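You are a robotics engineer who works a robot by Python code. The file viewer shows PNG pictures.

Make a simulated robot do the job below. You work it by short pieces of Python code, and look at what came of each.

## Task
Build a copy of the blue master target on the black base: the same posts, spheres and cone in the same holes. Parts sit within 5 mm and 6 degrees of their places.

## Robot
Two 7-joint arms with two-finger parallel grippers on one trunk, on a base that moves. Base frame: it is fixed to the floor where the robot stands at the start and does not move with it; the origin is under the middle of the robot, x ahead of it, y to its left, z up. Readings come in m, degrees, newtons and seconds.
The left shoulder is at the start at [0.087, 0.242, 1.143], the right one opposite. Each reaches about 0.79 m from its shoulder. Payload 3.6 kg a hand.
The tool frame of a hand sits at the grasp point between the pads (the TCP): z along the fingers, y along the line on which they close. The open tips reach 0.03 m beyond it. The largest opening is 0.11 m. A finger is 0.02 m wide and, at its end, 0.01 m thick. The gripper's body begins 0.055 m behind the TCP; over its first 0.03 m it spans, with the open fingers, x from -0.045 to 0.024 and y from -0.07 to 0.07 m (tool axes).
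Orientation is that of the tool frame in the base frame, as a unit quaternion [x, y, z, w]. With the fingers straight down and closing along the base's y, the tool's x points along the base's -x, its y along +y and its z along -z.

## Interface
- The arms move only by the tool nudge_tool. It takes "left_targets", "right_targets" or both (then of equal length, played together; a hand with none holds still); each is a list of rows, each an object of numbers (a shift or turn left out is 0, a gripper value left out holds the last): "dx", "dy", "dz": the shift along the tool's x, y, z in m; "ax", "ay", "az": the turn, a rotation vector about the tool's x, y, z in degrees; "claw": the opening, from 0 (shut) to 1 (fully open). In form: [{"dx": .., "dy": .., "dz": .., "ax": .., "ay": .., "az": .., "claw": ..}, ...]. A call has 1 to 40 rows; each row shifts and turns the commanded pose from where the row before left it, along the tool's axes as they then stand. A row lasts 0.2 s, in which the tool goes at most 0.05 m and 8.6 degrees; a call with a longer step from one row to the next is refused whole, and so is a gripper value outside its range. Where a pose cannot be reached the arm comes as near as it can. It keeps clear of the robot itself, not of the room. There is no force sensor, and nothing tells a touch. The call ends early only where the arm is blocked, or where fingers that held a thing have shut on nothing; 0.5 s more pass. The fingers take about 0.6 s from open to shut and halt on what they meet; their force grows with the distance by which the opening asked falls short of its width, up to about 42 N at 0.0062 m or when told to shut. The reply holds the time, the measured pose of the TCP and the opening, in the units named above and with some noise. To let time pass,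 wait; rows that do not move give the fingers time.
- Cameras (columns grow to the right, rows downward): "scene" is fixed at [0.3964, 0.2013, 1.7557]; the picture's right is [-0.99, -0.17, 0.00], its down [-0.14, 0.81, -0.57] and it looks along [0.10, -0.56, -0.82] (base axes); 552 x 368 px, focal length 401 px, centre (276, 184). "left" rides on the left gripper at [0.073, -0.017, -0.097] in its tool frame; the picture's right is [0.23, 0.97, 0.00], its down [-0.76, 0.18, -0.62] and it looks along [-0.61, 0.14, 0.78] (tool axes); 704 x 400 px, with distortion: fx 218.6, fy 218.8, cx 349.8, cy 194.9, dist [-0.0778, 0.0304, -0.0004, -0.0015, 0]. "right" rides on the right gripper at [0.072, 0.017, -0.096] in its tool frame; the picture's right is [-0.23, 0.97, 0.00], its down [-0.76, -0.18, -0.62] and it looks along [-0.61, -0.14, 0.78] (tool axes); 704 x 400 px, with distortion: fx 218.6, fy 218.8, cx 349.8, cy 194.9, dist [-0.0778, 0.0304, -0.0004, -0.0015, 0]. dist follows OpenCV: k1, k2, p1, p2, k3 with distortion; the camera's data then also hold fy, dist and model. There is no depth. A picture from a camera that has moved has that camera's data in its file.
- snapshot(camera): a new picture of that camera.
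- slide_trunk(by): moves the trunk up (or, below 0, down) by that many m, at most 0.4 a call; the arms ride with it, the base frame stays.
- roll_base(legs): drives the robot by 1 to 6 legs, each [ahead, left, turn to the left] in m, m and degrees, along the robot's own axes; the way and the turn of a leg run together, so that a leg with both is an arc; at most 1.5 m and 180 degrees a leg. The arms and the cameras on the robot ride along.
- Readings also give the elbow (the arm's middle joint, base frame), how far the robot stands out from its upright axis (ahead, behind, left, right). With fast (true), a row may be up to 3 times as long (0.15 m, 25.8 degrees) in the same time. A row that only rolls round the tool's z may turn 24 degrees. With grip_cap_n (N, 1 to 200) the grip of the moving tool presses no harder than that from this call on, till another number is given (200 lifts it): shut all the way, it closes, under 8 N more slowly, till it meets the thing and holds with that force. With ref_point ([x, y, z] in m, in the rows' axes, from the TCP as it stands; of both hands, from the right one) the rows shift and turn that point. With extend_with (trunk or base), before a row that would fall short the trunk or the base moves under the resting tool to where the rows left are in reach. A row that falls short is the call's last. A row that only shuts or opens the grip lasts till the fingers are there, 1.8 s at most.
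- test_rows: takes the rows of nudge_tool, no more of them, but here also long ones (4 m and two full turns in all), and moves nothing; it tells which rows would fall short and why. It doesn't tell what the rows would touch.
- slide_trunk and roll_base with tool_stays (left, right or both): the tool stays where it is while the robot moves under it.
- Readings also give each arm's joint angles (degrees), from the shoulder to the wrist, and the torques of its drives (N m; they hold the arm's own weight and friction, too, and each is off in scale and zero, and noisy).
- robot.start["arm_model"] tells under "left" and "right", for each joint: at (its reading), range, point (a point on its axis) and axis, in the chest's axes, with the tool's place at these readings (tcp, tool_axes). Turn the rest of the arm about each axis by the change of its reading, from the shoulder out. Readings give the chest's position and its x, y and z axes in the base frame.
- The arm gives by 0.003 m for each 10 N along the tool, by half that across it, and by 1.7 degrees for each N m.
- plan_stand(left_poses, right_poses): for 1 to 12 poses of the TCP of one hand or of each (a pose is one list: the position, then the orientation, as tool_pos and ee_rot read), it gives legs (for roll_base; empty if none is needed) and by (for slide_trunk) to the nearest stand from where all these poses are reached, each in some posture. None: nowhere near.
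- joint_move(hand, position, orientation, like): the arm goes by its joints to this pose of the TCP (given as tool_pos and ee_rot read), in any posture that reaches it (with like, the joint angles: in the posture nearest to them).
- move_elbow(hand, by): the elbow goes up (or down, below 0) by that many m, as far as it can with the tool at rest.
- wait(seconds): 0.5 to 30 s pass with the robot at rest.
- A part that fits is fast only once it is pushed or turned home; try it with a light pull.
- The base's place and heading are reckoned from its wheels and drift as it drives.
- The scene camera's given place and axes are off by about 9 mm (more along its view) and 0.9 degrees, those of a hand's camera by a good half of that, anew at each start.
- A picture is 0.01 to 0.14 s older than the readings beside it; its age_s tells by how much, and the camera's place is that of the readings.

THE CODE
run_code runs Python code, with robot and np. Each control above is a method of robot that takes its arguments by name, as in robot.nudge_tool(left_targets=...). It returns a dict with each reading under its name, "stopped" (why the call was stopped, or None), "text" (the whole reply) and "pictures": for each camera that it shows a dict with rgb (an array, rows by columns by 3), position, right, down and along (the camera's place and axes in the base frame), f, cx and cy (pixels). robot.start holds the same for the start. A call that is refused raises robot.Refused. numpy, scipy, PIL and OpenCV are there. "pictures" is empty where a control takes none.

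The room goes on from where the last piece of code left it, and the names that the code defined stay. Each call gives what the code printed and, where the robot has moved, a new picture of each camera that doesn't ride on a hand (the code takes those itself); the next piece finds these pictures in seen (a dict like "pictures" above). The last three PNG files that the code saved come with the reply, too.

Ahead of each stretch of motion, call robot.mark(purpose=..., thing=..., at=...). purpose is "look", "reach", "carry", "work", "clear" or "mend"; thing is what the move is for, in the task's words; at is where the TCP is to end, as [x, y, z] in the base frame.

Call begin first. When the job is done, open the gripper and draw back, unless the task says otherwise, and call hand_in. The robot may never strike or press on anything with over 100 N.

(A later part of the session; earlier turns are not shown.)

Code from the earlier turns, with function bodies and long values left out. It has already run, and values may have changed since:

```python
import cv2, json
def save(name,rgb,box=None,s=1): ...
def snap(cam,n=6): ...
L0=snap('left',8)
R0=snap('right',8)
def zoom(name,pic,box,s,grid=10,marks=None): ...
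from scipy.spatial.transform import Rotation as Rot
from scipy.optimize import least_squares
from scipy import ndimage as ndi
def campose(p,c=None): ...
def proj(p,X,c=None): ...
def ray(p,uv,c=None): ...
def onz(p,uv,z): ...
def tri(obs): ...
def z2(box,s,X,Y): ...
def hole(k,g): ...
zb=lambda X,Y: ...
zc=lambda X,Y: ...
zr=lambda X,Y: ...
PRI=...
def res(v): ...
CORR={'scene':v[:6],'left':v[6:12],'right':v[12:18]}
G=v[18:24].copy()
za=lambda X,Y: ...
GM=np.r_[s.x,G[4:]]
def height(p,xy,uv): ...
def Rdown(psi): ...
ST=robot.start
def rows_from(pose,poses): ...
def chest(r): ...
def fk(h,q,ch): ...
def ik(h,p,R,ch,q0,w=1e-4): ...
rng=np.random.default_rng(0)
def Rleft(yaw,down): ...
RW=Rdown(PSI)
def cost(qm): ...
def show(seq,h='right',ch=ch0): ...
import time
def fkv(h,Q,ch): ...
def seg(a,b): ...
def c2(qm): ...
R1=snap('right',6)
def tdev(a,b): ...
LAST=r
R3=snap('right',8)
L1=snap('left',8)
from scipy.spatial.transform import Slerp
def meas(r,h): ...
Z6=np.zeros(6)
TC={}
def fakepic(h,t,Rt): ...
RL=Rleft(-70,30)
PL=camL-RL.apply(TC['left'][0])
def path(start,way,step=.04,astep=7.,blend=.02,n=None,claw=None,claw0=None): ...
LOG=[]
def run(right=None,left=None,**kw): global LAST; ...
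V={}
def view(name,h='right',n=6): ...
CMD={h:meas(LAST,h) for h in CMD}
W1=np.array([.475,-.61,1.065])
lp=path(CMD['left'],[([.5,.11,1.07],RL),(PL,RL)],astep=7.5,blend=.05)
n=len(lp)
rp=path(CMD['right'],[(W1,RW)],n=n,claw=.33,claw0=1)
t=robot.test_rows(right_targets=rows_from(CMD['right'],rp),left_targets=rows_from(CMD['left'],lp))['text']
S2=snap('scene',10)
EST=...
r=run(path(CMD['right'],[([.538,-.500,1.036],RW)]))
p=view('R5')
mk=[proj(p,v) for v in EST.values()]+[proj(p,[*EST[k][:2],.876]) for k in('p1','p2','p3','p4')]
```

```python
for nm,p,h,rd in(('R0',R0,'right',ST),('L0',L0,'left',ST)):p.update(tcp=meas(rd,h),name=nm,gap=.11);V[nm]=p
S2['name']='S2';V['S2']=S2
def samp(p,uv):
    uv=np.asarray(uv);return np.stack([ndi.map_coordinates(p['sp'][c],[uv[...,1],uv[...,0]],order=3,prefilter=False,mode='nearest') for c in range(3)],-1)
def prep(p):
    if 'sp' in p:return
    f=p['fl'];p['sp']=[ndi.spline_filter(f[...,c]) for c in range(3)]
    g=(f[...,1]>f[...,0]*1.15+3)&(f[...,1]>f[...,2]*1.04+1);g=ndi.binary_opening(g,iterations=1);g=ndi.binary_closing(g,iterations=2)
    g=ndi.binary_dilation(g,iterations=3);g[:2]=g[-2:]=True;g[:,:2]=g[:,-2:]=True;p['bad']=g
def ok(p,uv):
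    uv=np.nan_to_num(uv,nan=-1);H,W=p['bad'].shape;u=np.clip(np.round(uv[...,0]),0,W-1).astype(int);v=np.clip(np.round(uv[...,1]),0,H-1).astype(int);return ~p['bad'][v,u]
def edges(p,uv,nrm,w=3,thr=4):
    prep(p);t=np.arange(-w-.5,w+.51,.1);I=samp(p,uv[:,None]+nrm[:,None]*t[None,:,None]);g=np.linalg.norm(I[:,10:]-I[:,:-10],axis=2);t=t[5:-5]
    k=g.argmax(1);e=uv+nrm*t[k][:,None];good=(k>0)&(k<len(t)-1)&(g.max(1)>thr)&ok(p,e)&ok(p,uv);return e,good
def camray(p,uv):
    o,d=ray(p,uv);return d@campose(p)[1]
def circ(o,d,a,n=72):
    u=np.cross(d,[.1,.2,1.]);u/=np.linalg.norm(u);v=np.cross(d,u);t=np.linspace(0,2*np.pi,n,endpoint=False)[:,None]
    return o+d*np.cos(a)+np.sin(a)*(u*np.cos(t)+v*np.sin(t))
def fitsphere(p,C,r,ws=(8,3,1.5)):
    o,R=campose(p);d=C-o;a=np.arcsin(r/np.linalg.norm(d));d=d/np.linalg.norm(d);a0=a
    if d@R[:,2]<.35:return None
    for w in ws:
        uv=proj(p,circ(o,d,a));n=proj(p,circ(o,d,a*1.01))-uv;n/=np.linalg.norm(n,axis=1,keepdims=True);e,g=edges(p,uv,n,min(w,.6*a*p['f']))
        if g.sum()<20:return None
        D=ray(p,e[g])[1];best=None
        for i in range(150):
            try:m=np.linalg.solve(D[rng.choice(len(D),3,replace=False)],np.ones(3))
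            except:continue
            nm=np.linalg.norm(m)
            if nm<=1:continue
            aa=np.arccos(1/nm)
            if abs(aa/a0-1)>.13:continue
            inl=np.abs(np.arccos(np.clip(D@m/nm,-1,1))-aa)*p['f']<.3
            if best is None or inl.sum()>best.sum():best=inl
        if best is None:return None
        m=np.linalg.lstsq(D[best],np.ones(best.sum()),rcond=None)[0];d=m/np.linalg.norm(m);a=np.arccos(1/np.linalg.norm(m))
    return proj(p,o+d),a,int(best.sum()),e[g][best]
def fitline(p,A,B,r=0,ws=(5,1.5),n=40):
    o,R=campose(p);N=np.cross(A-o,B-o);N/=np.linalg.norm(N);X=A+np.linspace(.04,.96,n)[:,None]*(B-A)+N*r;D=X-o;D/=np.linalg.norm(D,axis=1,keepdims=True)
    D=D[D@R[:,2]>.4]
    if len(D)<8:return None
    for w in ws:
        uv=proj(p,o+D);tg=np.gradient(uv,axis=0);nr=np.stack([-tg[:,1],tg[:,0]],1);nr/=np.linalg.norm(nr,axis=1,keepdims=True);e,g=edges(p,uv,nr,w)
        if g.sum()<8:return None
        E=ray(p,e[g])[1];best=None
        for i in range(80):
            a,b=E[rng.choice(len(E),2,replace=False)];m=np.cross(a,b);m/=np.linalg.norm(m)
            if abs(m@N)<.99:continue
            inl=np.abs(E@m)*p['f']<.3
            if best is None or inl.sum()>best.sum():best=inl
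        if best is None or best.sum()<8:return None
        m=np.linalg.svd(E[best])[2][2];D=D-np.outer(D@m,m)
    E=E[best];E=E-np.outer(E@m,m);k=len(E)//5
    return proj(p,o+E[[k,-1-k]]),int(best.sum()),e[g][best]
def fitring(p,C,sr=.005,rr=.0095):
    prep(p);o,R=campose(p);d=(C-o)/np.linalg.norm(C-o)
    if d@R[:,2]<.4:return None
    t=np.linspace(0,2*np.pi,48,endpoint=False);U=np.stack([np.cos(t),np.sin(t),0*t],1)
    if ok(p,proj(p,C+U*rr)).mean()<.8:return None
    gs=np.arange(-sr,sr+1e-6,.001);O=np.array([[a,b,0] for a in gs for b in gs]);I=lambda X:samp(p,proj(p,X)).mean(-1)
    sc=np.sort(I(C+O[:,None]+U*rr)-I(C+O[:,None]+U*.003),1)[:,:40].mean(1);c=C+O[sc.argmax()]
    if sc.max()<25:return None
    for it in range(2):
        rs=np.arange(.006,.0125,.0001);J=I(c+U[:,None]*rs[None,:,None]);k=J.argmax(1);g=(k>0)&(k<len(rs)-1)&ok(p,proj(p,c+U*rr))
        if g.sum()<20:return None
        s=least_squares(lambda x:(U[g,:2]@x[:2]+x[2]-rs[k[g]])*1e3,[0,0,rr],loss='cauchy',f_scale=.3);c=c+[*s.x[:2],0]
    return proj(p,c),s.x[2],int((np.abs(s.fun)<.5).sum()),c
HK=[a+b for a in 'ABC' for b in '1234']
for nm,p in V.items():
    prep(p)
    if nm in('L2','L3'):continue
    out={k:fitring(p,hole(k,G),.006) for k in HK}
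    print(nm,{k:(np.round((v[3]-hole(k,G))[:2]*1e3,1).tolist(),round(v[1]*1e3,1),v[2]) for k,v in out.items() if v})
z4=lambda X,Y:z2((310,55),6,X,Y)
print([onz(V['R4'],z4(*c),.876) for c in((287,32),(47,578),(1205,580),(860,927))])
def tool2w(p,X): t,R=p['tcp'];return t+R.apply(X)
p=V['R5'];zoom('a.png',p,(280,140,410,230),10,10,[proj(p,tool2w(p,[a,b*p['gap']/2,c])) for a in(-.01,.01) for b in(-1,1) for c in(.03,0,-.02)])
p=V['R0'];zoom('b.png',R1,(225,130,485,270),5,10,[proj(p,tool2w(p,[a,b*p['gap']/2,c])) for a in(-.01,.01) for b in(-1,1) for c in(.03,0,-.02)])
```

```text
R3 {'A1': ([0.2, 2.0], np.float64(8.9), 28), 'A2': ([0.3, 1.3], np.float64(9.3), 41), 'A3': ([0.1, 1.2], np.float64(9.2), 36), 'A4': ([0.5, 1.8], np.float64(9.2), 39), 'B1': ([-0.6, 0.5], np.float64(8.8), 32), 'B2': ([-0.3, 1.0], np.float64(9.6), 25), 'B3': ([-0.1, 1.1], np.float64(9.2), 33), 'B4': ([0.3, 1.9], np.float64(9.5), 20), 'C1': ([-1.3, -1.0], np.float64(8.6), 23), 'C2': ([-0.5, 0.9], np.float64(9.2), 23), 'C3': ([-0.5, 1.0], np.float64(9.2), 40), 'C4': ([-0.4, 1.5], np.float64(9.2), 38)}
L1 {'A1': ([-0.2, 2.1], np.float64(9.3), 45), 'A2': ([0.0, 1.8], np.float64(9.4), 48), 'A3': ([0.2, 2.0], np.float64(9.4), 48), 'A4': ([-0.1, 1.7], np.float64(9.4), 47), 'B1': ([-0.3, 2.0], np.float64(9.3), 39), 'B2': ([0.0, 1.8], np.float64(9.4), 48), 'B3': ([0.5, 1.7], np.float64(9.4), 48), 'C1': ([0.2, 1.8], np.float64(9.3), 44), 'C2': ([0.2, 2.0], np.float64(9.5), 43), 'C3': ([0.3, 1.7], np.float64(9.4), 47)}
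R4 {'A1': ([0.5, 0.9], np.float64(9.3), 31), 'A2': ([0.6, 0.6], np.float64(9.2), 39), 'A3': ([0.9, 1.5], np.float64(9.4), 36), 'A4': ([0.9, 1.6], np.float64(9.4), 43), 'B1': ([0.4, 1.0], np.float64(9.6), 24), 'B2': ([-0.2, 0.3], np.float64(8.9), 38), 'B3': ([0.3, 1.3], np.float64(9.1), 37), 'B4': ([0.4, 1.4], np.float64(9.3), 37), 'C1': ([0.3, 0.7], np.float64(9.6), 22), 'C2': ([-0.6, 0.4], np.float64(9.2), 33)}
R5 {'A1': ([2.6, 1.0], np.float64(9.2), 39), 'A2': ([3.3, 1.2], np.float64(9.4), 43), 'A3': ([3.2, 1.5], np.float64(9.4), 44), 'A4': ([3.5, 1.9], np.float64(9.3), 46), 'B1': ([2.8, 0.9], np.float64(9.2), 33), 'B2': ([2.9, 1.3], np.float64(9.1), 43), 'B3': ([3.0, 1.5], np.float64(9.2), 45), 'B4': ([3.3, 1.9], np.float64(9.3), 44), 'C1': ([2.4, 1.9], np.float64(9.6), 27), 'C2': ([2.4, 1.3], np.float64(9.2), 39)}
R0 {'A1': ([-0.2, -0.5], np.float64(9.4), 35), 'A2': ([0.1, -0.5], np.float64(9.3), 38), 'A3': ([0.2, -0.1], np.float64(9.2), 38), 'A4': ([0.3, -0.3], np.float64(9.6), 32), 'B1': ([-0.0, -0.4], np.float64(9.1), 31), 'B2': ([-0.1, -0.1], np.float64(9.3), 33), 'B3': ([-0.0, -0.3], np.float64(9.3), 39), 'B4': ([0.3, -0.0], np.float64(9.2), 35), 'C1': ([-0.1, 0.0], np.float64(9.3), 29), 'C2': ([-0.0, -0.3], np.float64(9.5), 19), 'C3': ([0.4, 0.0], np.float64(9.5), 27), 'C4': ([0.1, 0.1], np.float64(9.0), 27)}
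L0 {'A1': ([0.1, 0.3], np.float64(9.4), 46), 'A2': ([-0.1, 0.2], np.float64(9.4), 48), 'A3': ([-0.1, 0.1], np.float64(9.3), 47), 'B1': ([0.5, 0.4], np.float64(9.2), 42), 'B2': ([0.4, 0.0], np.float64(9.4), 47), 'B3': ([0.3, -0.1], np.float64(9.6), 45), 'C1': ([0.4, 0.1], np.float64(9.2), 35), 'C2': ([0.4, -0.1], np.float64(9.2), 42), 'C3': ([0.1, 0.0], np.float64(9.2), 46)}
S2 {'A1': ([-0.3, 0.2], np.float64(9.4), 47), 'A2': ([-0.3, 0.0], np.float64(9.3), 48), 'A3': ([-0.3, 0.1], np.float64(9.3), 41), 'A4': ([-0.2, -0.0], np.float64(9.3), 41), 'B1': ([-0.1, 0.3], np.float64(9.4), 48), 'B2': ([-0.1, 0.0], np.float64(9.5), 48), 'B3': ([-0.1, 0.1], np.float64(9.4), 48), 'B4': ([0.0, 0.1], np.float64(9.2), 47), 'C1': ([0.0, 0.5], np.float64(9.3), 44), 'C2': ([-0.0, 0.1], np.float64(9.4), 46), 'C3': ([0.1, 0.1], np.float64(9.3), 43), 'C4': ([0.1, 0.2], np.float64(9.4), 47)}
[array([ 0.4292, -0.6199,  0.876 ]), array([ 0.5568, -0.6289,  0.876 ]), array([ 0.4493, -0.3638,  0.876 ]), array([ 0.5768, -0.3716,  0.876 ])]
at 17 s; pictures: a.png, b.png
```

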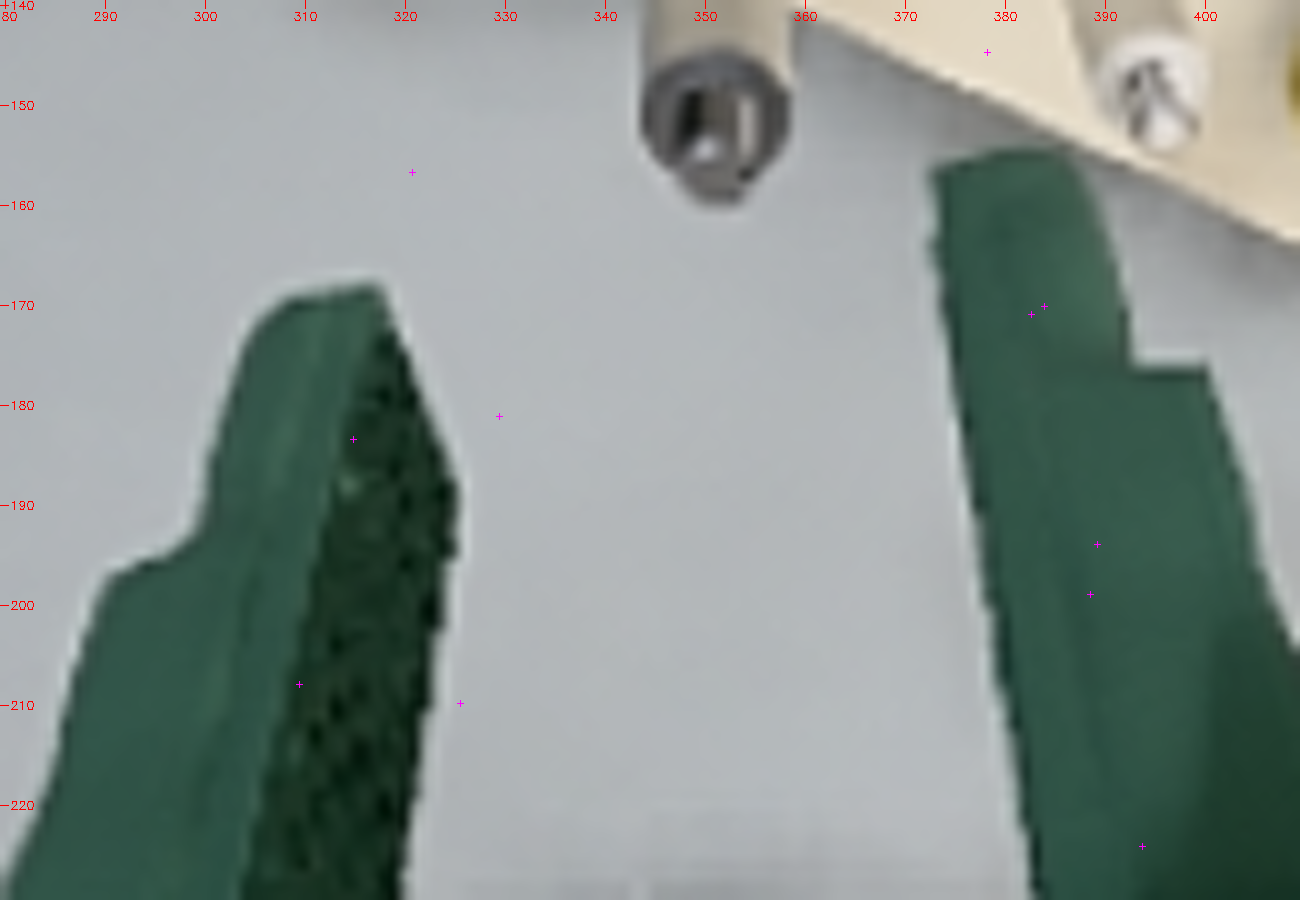

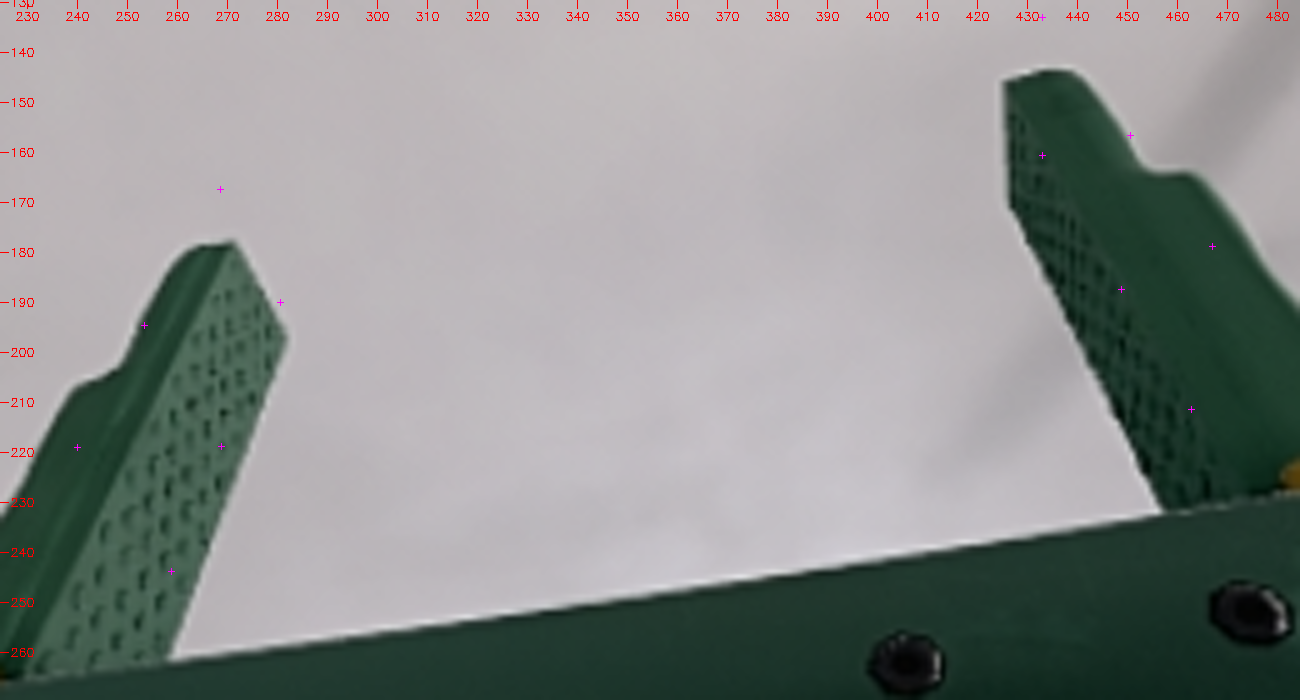

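```python
PAR={'scene':CORR['scene'].copy(),'left':CORR['left'].copy(),'right':CORR['right'].copy(),'G':G.copy(),'GM':GM[[0,1,3]].copy(),
 'tray':np.array([.503,-.496,.877,-.07,.064,.128]),'rad':np.array([.016,.022,.006]),'fing':np.array([.009,.0095,.03,0]),'odo':np.zeros(3)}
for k in('o1','o2','w1','w2'):PAR[k]=np.array(EST[k])+[.003,.004,0]
for k in('p1','p2','p3','p4'):PAR[k]=np.r_[np.array(EST[k])+[.002,.002,0],0,0]
PRIOR={c:(np.zeros(6),PRI[c]) for c in PRI};PRIOR['fing']=(np.array([.0095,.01,.029,0]),np.array([.001,.001,.0025,.0004]));PRIOR['odo']=(np.zeros(3),np.array([.002,.002,.003]))
PRIOR['rad']=(PAR['rad'].copy(),np.ones(3)*.002)
for k in('p1','p2','p3','p4'):PRIOR[k]=(PAR[k].copy(),np.r_[.02,.02,.02,.01,.01])
def trayc(P,i):
    t=P['tray'];a,b=[(-1,-1),(1,-1),(1,1),(-1,1)][i%4];a*=t[4];b*=t[5];c,s=np.cos(t[3]),np.sin(t[3]);return np.array([t[0]+c*a-s*b,t[1]+s*a+c*b,t[2]])
def pbase(P,k): h=P[k][2]-P['tray'][2];return P[k][:3]-h*np.r_[P[k][3:],1]
def gm(P): return np.r_[P['GM'][:2],P['G'][2],P['GM'][2],P['G'][4:]]
def updTC():
    for h in('left','right'):
        o_=[];r_=[]
        for p in V.values():
            if p['cam']!=h:continue
            if 'raw' not in p:p['raw']=campose0(p,Z6)
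            o,R=p['raw'];t,Rt=p['tcp'];o_.append(Rt.inv().apply(o-t));r_.append(Rt.inv()*Rot.from_matrix(R))
        TC[h]=(np.mean(o_,0),Rot.concatenate(r_).mean())
    for p in V.values():nominal(p)
def nominal(p):
    if 'raw' not in p:p['raw']=campose0(p,Z6)
    if p['cam']=='scene':p['nom']=p['raw'];return
    h=p['cam'];o,R=p['raw'];t,Rt=p['tcp'];R2_=Rot.from_matrix(R)*TC[h][1].inv();Rm=Rot.concatenate([Rt,R2_]).mean([.5,.5]);t2=o-Rm.apply(TC[h][0]);tm=.6*t+.4*t2
    p['tnom']=(tm,Rm.as_matrix());p['tc']=(TC[h][0],TC[h][1].as_matrix())
if 'campose0' not in globals():campose0=campose
rod=lambda v:cv2.Rodrigues(np.asarray(v,float))[0]
def toolpose(p,P=None):
    P=PAR if P is None else P
    if 'tnom' not in p:nominal(p)
    t,R=p['tnom'];d=P.get('d'+p['name'],Z6);t=t+d[:3];R=rod(d[3:])@R
    if p['name'] in('R0','L0'):Q=rod([0,0,P['odo'][2]]);t=Q@t+[*P['odo'][:2],0];R=Q@R
    return t,R
def camintool(h,P=None):
    P=PAR if P is None else P;c=P[h];Rc=TC[h][1].as_matrix();return TC[h][0]+Rc@c[:3],Rc@rod(c[3:])
def campose(p,c=None,P=None):
    if c is not None:return campose0(p,c)
    P=PAR if P is None else P
    if p.get('intool'):return camintool(p['cam'],P)
    if p['cam']=='scene' or 'tcp' not in p:return campose0(p,P[p['cam']])
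    t,R=toolpose(p,P);c=P[p['cam']];o,Rc=p['tc'];return t+R@(o+Rc@c[:3]),R@Rc@rod(c[3:])
updTC()
VT=dict(R0);VT.update(intool=True,name='VT')
OBS={}
def addpt(p,key,fn,uv,s): OBS.setdefault(p['name'],{})[key]=('pt',fn,camray(p,uv),s/p['f'])
def addln(p,key,fn,uv,s): OBS.setdefault(p['name'],{})[key]=('ln',fn,camray(p,np.atleast_2d(uv)),s/p['f'])
def addrad(p,key,fn,a,s): OBS.setdefault(p['name'],{})[key]=('rad',fn,a,s/p['f'])
def vres(nm,P,split=False):
    o,R=campose(VT if nm=='VT' else V[nm],P=P);r={}
    for key,(ty,fn,d,s) in OBS[nm].items():
        if ty=='pt':
            Y=(fn(P)-o)@R;r[key]=(Y/np.sqrt(Y@Y)-d)/s
        elif ty=='ln':
            A,B,rr=fn(P);u=(B-A)@R;N=d@np.array([[0,-u[2],u[1]],[u[2],0,-u[0]],[-u[1],u[0],0]]);N=N/np.sqrt((N*N).sum(1))[:,None];M=((A+B)/2-o)@R;r[key]=(-(N@M)-rr)/np.sqrt(M@M)/s
        else:
            C,rr=fn(P);r[key]=np.array([(np.arcsin(rr/np.linalg.norm(C-o))-d)/s])
    return r if split else np.concatenate(list(r.values()))
def solve(keys=None,views=None,its=4,quiet=False):
    global SD,G
    views=list(OBS) if views is None else views
    for nm in views:
        if nm in V and V[nm]['cam']!='scene' and 'd'+nm not in PAR:PAR['d'+nm]=np.zeros(6);PRIOR['d'+nm]=(np.zeros(6),np.r_[[.0006]*3,[.0013]*3])
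    keys=list(PAR) if keys is None else keys;pk=[k for k in keys if k in PRIOR]
    for it in range(its):
        r0={nm:vres(nm,PAR) for nm in views};pr=lambda:np.concatenate([(PAR[k]-PRIOR[k][0])/PRIOR[k][1] for k in pk]+[[]]);p0=pr();J=[]
        for k in keys:
            for i in range(len(PAR[k])):
                PAR[k][i]+=1e-6
                J.append(np.concatenate([(vres(nm,PAR)-r0[nm]) if (k[0]!='d' or k=='d'+nm) else 0*r0[nm] for nm in views]+[pr()-p0])/1e-6);PAR[k][i]-=1e-6
        J=np.array(J).T;r=np.concatenate(list(r0.values()));w=np.r_[1/np.sqrt(1+(r/2.5)**2),np.ones(len(p0))];r=np.r_[r,p0];Jw=J*w[:,None]
        H=Jw.T@Jw+np.eye(J.shape[1])*10;dx=-np.linalg.solve(H,Jw.T@(r*w));sd=np.sqrt(np.diag(np.linalg.inv(H)));j=0;SD={}
        for k in keys:n=len(PAR[k]);PAR[k]=PAR[k]+dx[j:j+n];SD[k]=sd[j:j+n];j+=n
    G=PAR['G']
    if not quiet:
        for nm in views:
            r=vres(nm,PAR,True);print(nm,len(r),'rms',np.sqrt(np.mean(np.concatenate(list(r.values()))**2)).round(2),'d',np.round(PAR.get('d'+nm,Z6)*1e3,1),{k:round(float(np.abs(v).max()),1) for k,v in r.items() if np.abs(v).max()>3})
def auto(p,spheres=(),posts=(),holes=HK,tray=True,master=False):
    mk=[]
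    for k in holes:
        f=fitring(p,hole(k,PAR['G']),.005)
        if f and f[2]>=26:addpt(p,'h'+k,lambda P,k=k:hole(k,P['G']),f[0],.12 if f[2]>42 else .2);mk.append(f[0])
    if master:
      for k in('C4','A4','C3','B3','B2','A2','C1'):
        f=fitring(p,hole(k,gm(PAR)),.005)
        if f and f[2]>=30:addpt(p,'m'+k,lambda P,k=k:hole(k,gm(P)),f[0],.2);mk.append(f[0])
    for k in spheres:
        j=int(k[0]=='w');f=fitsphere(p,PAR[k],PAR['rad'][j])
        if f and f[2]>=30:
            addpt(p,k,lambda P,k=k:P[k],f[0],.15 if f[2]>55 else .35);addrad(p,'r'+k,lambda P,k=k,j=j:(P[k],P['rad'][j]),f[1],.2 if f[2]>55 else .4);mk+=list(f[3][::3])
    for i in range(4 if tray else 0):
        f=fitline(p,trayc(PAR,i),trayc(PAR,i+1))
        if f and f[1]>=11:addln(p,'t%d'%i,lambda P,i=i:(trayc(P,i),trayc(P,i+1),0),f[0],.25);mk+=list(f[2][::2])
    for k in posts:
        for sg in(-1,1):
            f=fitline(p,pbase(PAR,k),PAR[k][:3],sg*PAR['rad'][2],ws=(2.5,1.2))
            if f and f[1]>=18:addln(p,k+str(sg),lambda P,k=k,sg=sg:(pbase(P,k),P[k][:3],sg*P['rad'][2]),f[0],.25);mk+=list(f[2][::4])
    return mk
for gap,box,s,L in((.1104,(225,130),5,{(1,-1):(233,241),(-1,-1):(289,339),(1,1):(1003,80),(-1,1):(1009,206)}),(.0379,(280,140),10,{(1,-1):(380,284),(-1,-1):(462,485),(1,1):(927,170)})):
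    for (a,b),uv in L.items():addpt(VT,str((gap,a,b)),lambda P,a=a,b=b,gap=gap:np.array([a*P['fing'][0],b*(gap/2+P['fing'][3]),P['fing'][2]]),z2(box,s,*uv),.5)
for gap,box,s,a,b,uv in((.1104,(225,130),5,-1,-1,(168,659)),(.1104,(225,130),5,-1,1,(1163,511)),(.1104,(225,130),5,1,-1,(33,674)),(.0379,(280,140),10,-1,-1,(404,899)),(.0379,(280,140),10,1,1,(1032,899))):
    addln(VT,'l'+str((gap,a,b)),lambda P,a=a,b=b,gap=gap:(np.array([a*P['fing'][0],b*(gap/2+P['fing'][3]),P['fing'][2]]),np.array([a*P['fing'][1],b*(gap/2+P['fing'][3]),-.03]),0),z2(box,s,*uv),.4)
SP=('o1','o2','w1','w2');PS=('p1','p2','p3','p4')
MK={}
MK['S2']=auto(S2,SP,master=True);MK['R4']=auto(V['R4'],SP);MK['R5']=auto(V['R5'],('o1','w1','w2'));MK['R3']=auto(V['R3'],('o1','w1'));auto(R0,('o2',),tray=False);auto(L0,('o1',),tray=False);auto(V['L1'],tray=False)
z5=lambda X,Y:z2((200,0),4,X,Y)
for k,uv in dict(p3=z5(142,341),p1=z5(427,389),p4=z2((280,140),10,716,118),p2=z2((280,140),10,1153,83)).items():addpt(V['R5'],k+'t',lambda P,k=k:P[k][:3],uv,.4)
for k,uv in dict(p3=zb(464,122),p1=zb(415,398),p4=zb(363,339),p2=zb(317,628)).items():addpt(S2,k+'t',lambda P,k=k:P[k][:3],uv,.4)
addpt(L0,'p2t',lambda P:P['p2'][:3],zc(372,872),.4)
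t0=time.time();solve(quiet=True)
MK['R4']=auto(V['R4'],SP,('p2','p3','p4'));MK['R5']=auto(V['R5'],('o1','w1','w2'),PS);solve();print(time.time()-t0)
def rep(ks):
    for k in ks:print(k,PAR[k],np.round(SD[k]*1e3,1))
rep([k for k in PAR if k[0]!='d']);print(camintool('right'))
zoom('a.png',V['R5'],(200,0,520,200),4,20,MK['R5']);zoom('b.png',V['R4'],(310,55,520,230),5,20,MK['R4'])
```

```text
VT 12 rms 0.73 d [0. 0. 0. 0. 0. 0.] {}
S2 35 rms 0.32 d [0. 0. 0. 0. 0. 0.] {}
R4 26 rms 0.41 d [ 0.4  0.3  0.6  0.9 -0.7 -0.1] {}
R5 32 rms 0.8 d [-0.4 -0.1 -0.1 -0.8  0.7 -0.2] {'p1-1': 5.2, 'p11': 3.5}
R3 16 rms 0.4 d [-0.1 -0.2 -0.2 -0.  -0.   0.6] {}
R0 13 rms 0.2 d [ 0.2 -0.  -0.3 -0.5  0.5 -0.7] {}
L0 12 rms 0.28 d [-0.2  0.1 -0.1 -0.3  0.3  0.2] {}
L1 10 rms 0.45 d [-0.  -0.   0.   0.3 -0.1 -0.3] {}
1.761859655380249
scene [-0.005   0.0045 -0.004  -0.0055 -0.0137  0.0098] [2.9 2.8 3.1 2.5 2.7 2.3]
left [ 0.0015 -0.0039 -0.0052  0.0036  0.0005  0.0021] [1.8 1.7 1.7 2.7 2.7 2.1]
right [ 0.0028 -0.0052 -0.0128 -0.0016 -0.0073  0.0026] [0.2 1.1 1.4 1.7 1.5 1.5]
G [ 0.6111 -0.081   0.8844 -0.0791  0.0519  0.056 ] [1.2 1.5 2.  1.9 0.2 0.2]
GM [ 0.8591 -0.3453 -0.2421] [1.7 1.3 4. ]
tray [ 0.4952 -0.4983  0.8775 -0.0824  0.065   0.13  ] [0.7 0.6 2.  2.3 0.2 0.4]
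rad [0.0159 0.0211 0.0059] [0.1 0.2 0.1]
fing [0.0097 0.009  0.0306 0.0002] [0.2 0.3 1.7 0.2]
odo [0.0001 0.0003 0.0005] [0.8 1.  1.5]
o1 [ 0.4677 -0.4059  0.9008] [0.7 0.7 2. ]
o2 [ 0.4532 -0.5849  0.9005] [0.7 0.5 2. ]
w1 [ 0.4627 -0.466   0.9093] [0.7 0.7 2.1]
w2 [ 0.4578 -0.5252  0.9103] [0.7 0.6 2.2]
p1 [ 0.5255 -0.5509  0.9077  0.0019  0.0012] [1.  0.5 2.7 9.9 9.2]
p2 [ 0.5339 -0.4516  0.9319  0.0003  0.0005] [0.8 0.7 2.1 8.  8.5]
p3 [ 0.5213 -0.6006  0.957  -0.0076 -0.0008] [0.7 0.5 2.1 6.4 5.4]
p4 [ 0.5306 -0.5012  0.9808 -0.0011  0.0015] [0.8 0.6 2.1 7.7 5. ]
(array([ 0.0834,  0.022 , -0.1017]), array([[-0.2332, -0.7601, -0.6066],
       [ 0.9724, -0.1801, -0.1482],
       [ 0.0034, -0.6244,  0.7811]]))
at 17 s; pictures: a.png, b.png
```

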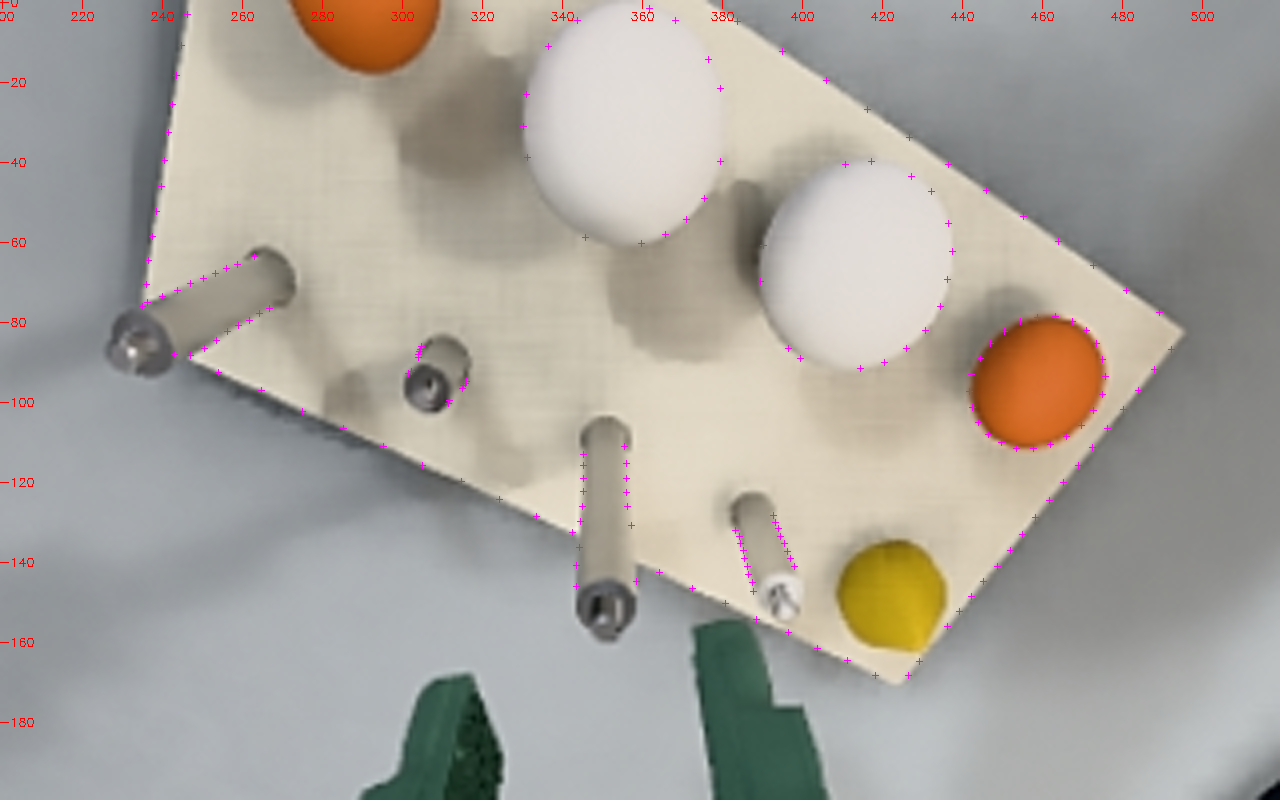

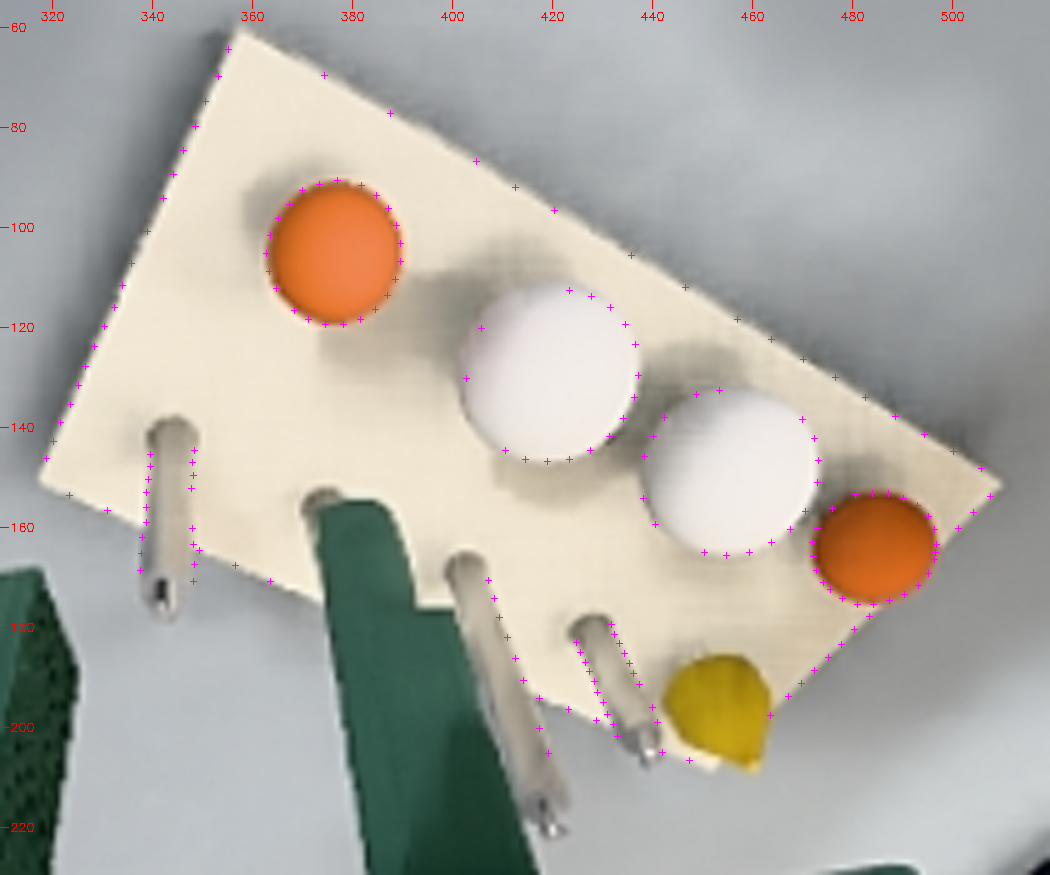

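```python
for h in('left','right'):PRIOR[h]=(np.zeros(6),np.r_[.0035,.0035,.008,[np.radians(.35)]*3])
PRIOR['scene']=(np.zeros(6),np.r_[.006,.006,.013,[np.radians(.6)]*3])
del OBS['R5']['p1-1'],OBS['R5']['p11']
solve(quiet=True);rep(['right','fing','tray','G','p4'])
def off(nm):
    p=V[nm];t,R=toolpose(p);return t-p['cmd'][0],(Rot.from_matrix(R)*p['cmd'][1].inv()).as_rotvec(degrees=True)
print(off('R4'),off('R5'))
OFF=(off('R4')[0]+2*off('R5')[0])/3
tg=np.r_[PAR['p4'][:2],PAR['p4'][2]-.003]
robot.mark(purpose='reach',thing='longest post',at=list(map(float,tg)))
r=run(path(CMD['right'],[(tg-OFF+[0,0,.04],RW),(tg-OFF,RW)],step=.025))
p=view('R6');mk=auto(p,('o1',),('p2',));solve(quiet=True);print(off('R6'));rep(['right','fing','tray','G','p4'])
def intool(p,X): t,R=toolpose(p);return (np.asarray(X)-t)@R
print(intool(p,PAR['p4'][:3]),intool(p,pbase(PAR,'p4')))
def ring(C,r,n=16):t=np.linspace(0,2*np.pi,n,endpoint=False);return np.asarray(C)+r*np.stack([np.cos(t),np.sin(t),0*t],1)
zoom('a.png',p,(150,0,550,260),3,20,mk);zoom('b.png',p,(290,110,410,240),8,10,np.r_[proj(p,ring(PAR['p4'][:3],.006)),proj(p,ring(pbase(PAR,'p4'),.0075))])
```

```text
right [ 0.0028 -0.0041 -0.0145 -0.0016 -0.0076  0.0027] [0.3 1.2 1.6 1.8 1.6 1.5]
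fing [0.0097 0.009  0.0289 0.0003] [0.2 0.3 1.9 0.2]
tray [ 0.4949 -0.4983  0.8796 -0.0826  0.065   0.13  ] [0.7 0.6 2.2 2.3 0.2 0.4]
G [ 0.611  -0.081   0.8863 -0.0793  0.0519  0.056 ] [1.2 1.6 2.3 2.  0.2 0.2]
p4 [ 0.5303 -0.5012  0.9829 -0.0006  0.0017] [0.8 0.6 2.4 7.7 5. ]
(array([-0.0015, -0.002 , -0.0003]), array([ 0.0965, -0.0835, -0.1372])) (array([-0.0017, -0.0012, -0.0006]), array([-0.0647, -0.0912, -0.202 ]))
right t 18.4 pos [ 0.5303 -0.4991  0.9781] err mm [-1.7  0.7 -2.3] deg [ 0.18 -0.18 -0.2 ] gap 0.0379 
   q [86.3, 77.6, -67.9, 92.2, 128.9, -121.4, 20.7] tq [11.9, 2.63, 9.91, 0.77, 0.06, 0.11, -0.04] chest z 1.1464
R6 cam in tool [ 0.072   0.0147 -0.098 ] [-27.1435 -34.4919  98.6596]
(array([-0.0012, -0.0008, -0.0008]), array([ 0.0291, -0.1451, -0.1647]))
right [ 0.0027 -0.0042 -0.0144 -0.0014 -0.0072  0.0025] [0.2 1.2 1.6 1.5 1.5 1.5]
fing [0.0097 0.009  0.029  0.0003] [0.2 0.3 1.9 0.2]
tray [ 0.4951 -0.4977  0.8788 -0.0824  0.0651  0.1302] [0.6 0.5 2.2 2.1 0.2 0.3]
G [ 0.6112 -0.0797  0.8857 -0.0787  0.052   0.0561] [1.1 1.5 2.2 1.9 0.2 0.2]
p4 [ 0.5305 -0.5007  0.9824 -0.0007  0.0015] [0.8 0.5 2.3 7.7 5. ]
[ 0.0002 -0.     -0.0029] [ 0.0005 -0.0001  0.1007]
at 18 s; pictures: scene, a.png, b.png
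```

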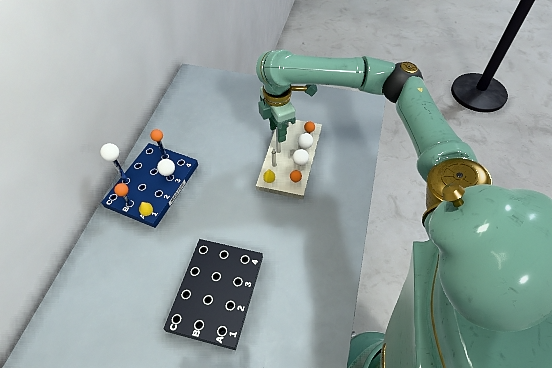

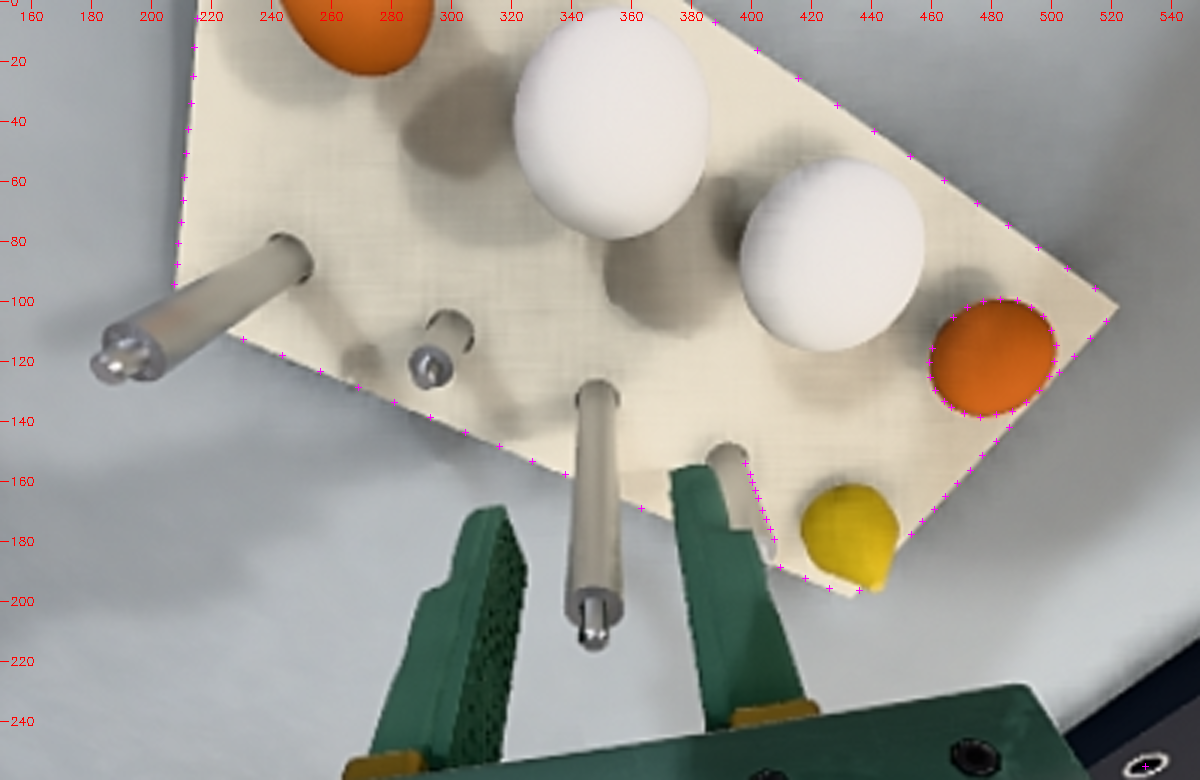

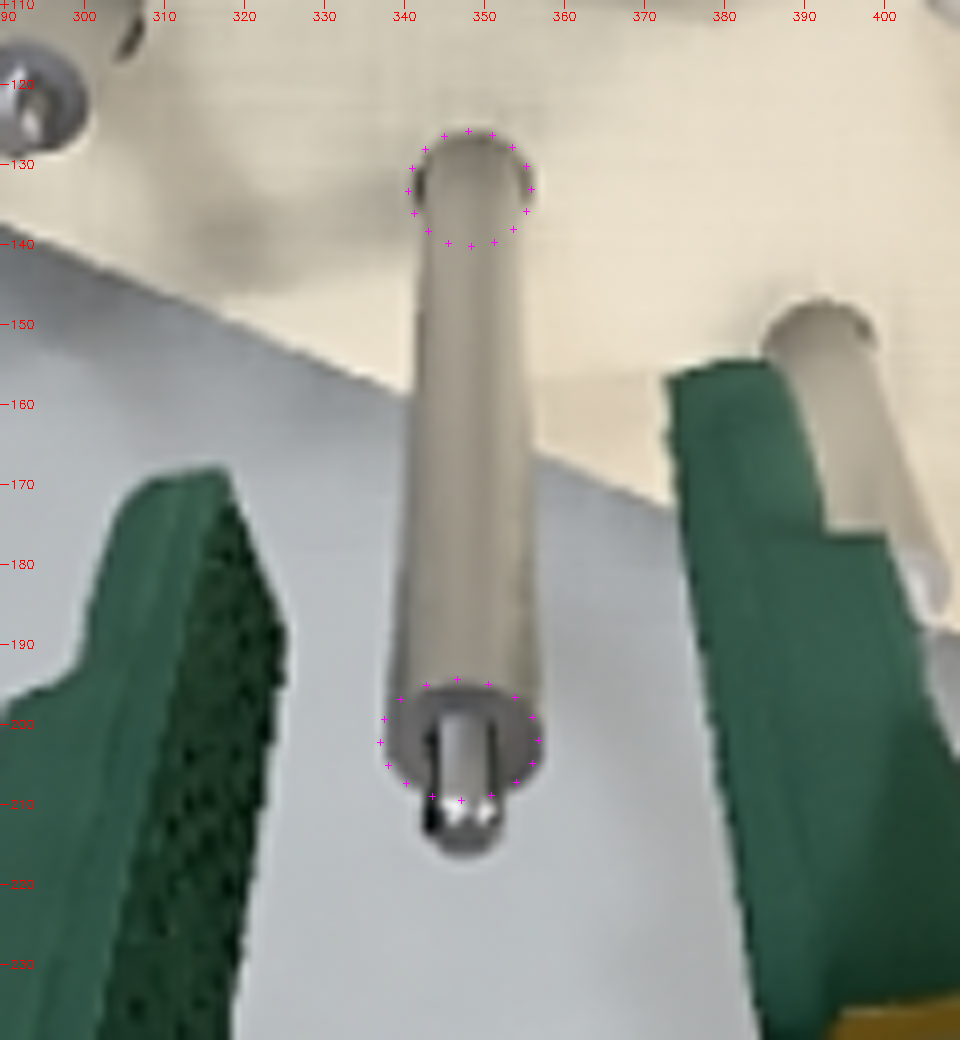

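```python
def fitcirc(p,C,r,ws=(2,1),Rm=np.eye(3),n=48,rng_=None):
    t=np.linspace(0,2*np.pi,n,endpoint=False) if rng_ is None else np.radians(np.linspace(*rng_,n));U2=np.stack([np.cos(t),np.sin(t)],1);U=U2@Rm[:,:2].T;C=np.array(C,float)
    for w in ws:
        uv=proj(p,C+r*U);nr=proj(p,C+r*1.05*U)-uv;nr/=np.linalg.norm(nr,axis=1,keepdims=True);e,g=edges(p,uv,nr,w)
        if g.sum()<10:return None
        o,d=ray(p,e[g]);X=o+d*(((C-o)@Rm[:,2])/(d@Rm[:,2]))[:,None];Y=(X-C)@Rm[:,:2]
        s=least_squares(lambda x:np.r_[(np.linalg.norm(Y-x[:2],axis=1)-x[2])*1e3,(x[2]-r)*2e3],[0,0,r],loss='cauchy',f_scale=.15,x_scale=1e-3);C=C+Rm[:,:2]@s.x[:2]
    inl=np.abs(s.fun[:-1])<.25
    return proj(p,C),s.x[2],int(inl.sum()),e[g][inl],C
def addtop(p,k):
    f=fitcirc(p,PAR[k][:3],.006);print(p['name'],k,np.round(f[0]-proj(p,PAR[k][:3]),2),round(f[1]*1e3,2),f[2])
    if f[2]>=22:addpt(p,k+'t',lambda P,k=k:P[k][:3],f[0],.2)
    return list(f[3][::2])
PAR['cmdoff']=np.zeros(6);PRIOR['cmdoff']=(np.zeros(6),np.r_[[.005]*3,[.01]*3]);C0=np.array([.53,-.5,1.0])
vres0=vres
def vres(nm,P,split=False):
    r=vres0(nm,P,True)
    if nm in V and V[nm].get('usecmd'):
        p=V[nm];t,R=toolpose(p,P);c=P[p['usecmd']];Q=rod(c[3:]);E=R@(Q@p['cmd'][1].as_matrix()).T
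        r['cmd']=np.r_[(t-(Q@(p['cmd'][0]-C0)+C0+c[:3]))/.0004,np.array([E[2,1],E[0,2],E[1,0]])/.001]
    return r if split else np.concatenate(list(r.values()))
def usecmd(nm,key='cmdoff'):
    V[nm]['usecmd']=key;PAR.setdefault('d'+nm,np.zeros(6));PRIOR['d'+nm]=(np.zeros(6),np.r_[[.0008]*3,[.0016]*3])
for nm in('R4','R5','R6'):usecmd(nm)
for k in PS:PRIOR[k][1][3:]=.003
mk=auto(V['R6'],('o1','w1','w2'),('p3','p4'))
for k in('p1','p3','p4'):mk+=addtop(V['R6'],k);addtop(V['R5'],k)
solve();rep(['right','fing','tray','G','cmdoff','rad',*PS,*SP]);p=V['R6'];print(intool(p,PAR['p4'][:3]),intool(p,pbase(PAR,'p4')))
for nm in('R4','R5','R6'):
    t,R=toolpose(V[nm]);print(nm,off(nm),'tcp read err',np.round((V[nm]['tcp'][0]-t)*1e3,1),'cam read err',np.round((V[nm]['raw'][0]-R@TC['right'][0]-t)*1e3,1))
def grip(c,n=1,**kw): return run([(*CMD['right'],c)]*n,**kw)
if abs(intool(p,PAR['p4'][:3])[1])<.0009:
    r=grip(0);p=view('R7');zoom('b.png',p,(290,110,410,240),8,10)
```

```text
R6 p1 [0.39 0.42] 5.94 39
R5 p1 [0.07 0.12] 5.88 47
R6 p3 [0.3  0.59] 5.95 36
R5 p3 [-0.09  0.48] 5.95 36
R6 p4 [0.65 0.54] 6.03 34
R5 p4 [0.25 0.03] 6.02 40
VT 12 rms 0.7 d [0. 0. 0. 0. 0. 0.] {}
S2 35 rms 0.33 d [0. 0. 0. 0. 0. 0.] {}
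R4 27 rms 0.49 d [ 0.3  0.9  0.5  0.7 -1.1 -0.2] {}
R5 31 rms 0.37 d [-0.3  0.2 -0.2 -0.4  0.8 -0.2] {}
R3 16 rms 0.44 d [-0.  -0.1 -0.2 -0.1 -0.1  0.7] {}
R0 13 rms 0.22 d [ 0.2  0.  -0.3 -0.5  0.5 -0.5] {}
L0 12 rms 0.29 d [-0.2 -0.  -0.1 -0.3  0.3  0.1] {}
L1 10 rms 0.44 d [ 0.1  0.   0.   0.4 -0.2 -0.2] {}
R6 29 rms 0.3 d [-0.1 -1.1  0.5 -0.   0.9  0.3] {}
right [ 0.0028 -0.004  -0.0147 -0.0015 -0.0075  0.0033] [0.2 1.2 1.6 1.5 1.4 1.5]
fing [0.0097 0.009  0.0287 0.0004] [0.2 0.2 1.9 0.2]
tray [ 0.4949 -0.4979  0.8799 -0.0832  0.065   0.1299] [0.7 0.5 2.2 2.1 0.2 0.3]
G [ 0.6111 -0.0807  0.8868 -0.0795  0.0519  0.056 ] [1.1 1.4 2.2 1.9 0.2 0.2]
cmdoff [-0.0013 -0.0012 -0.0005  0.0005 -0.0017 -0.0028] [0.5 0.5 0.5 0.9 1.  1. ]
rad [0.0159 0.0213 0.0058] [0.1 0.2 0.1]
p1 [ 0.5255 -0.5507  0.9095  0.      0.    ] [0.9 0.5 2.6 3.  3. ]
p2 [ 0.5336 -0.4514  0.9345 -0.      0.0002] [0.8 0.7 2.3 2.9 2.9]
p3 [ 0.5212 -0.6002  0.9596 -0.0009 -0.0003] [0.7 0.5 2.1 2.6 2.5]
p4 [ 0.53   -0.5008  0.9839 -0.0014  0.0022] [0.7 0.5 2.1 2.8 2. ]
o1 [ 0.4675 -0.4056  0.9032] [0.7 0.7 2.1]
o2 [ 0.4529 -0.5844  0.903 ] [0.7 0.5 2.2]
w1 [ 0.4624 -0.4658  0.9118] [0.7 0.6 2.2]
w2 [ 0.4577 -0.5249  0.9127] [0.6 0.5 2.3]
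[ 0.0006  0.0004 -0.0041] [0.0008 0.0001 0.0999]
R4 (array([-0.0015, -0.0015, -0.0004]), array([ 0.0817, -0.1112, -0.1444])) tcp read err [-0.1 -1.3 -0.5] cam read err [-0.6 -0.1 -0.5]
R5 (array([-0.0016, -0.0009, -0.0007]), array([-0.0424, -0.0858, -0.1985])) tcp read err [0.  0.3 0.2] cam read err [ 0.6 -1.1  0.1]
R6 (array([-0.0013, -0.0011, -0.0006]), array([ 0.0444, -0.0991, -0.1604])) tcp read err [-0.4  1.7 -1.7] cam read err [0.8 0.1 1.2]
right t 18.9 pos [ 0.5307 -0.4992  0.9786] err mm [-1.3  0.6 -1.8] deg [ 0.18 -0.18 -0.2 ] gap 0.0112 
   q [86.4, 77.5, -67.9, 92.0, 129.0, -121.5, 20.7] tq [12.63, 2.04, 9.64, 0.45, 0.09, 0.0, 0.0] chest z 1.1464
R7 cam in tool [ 0.072   0.0146 -0.098 ] [-27.1593 -34.4573  98.6796]
at 19 s; pictures: scene, b.png
```

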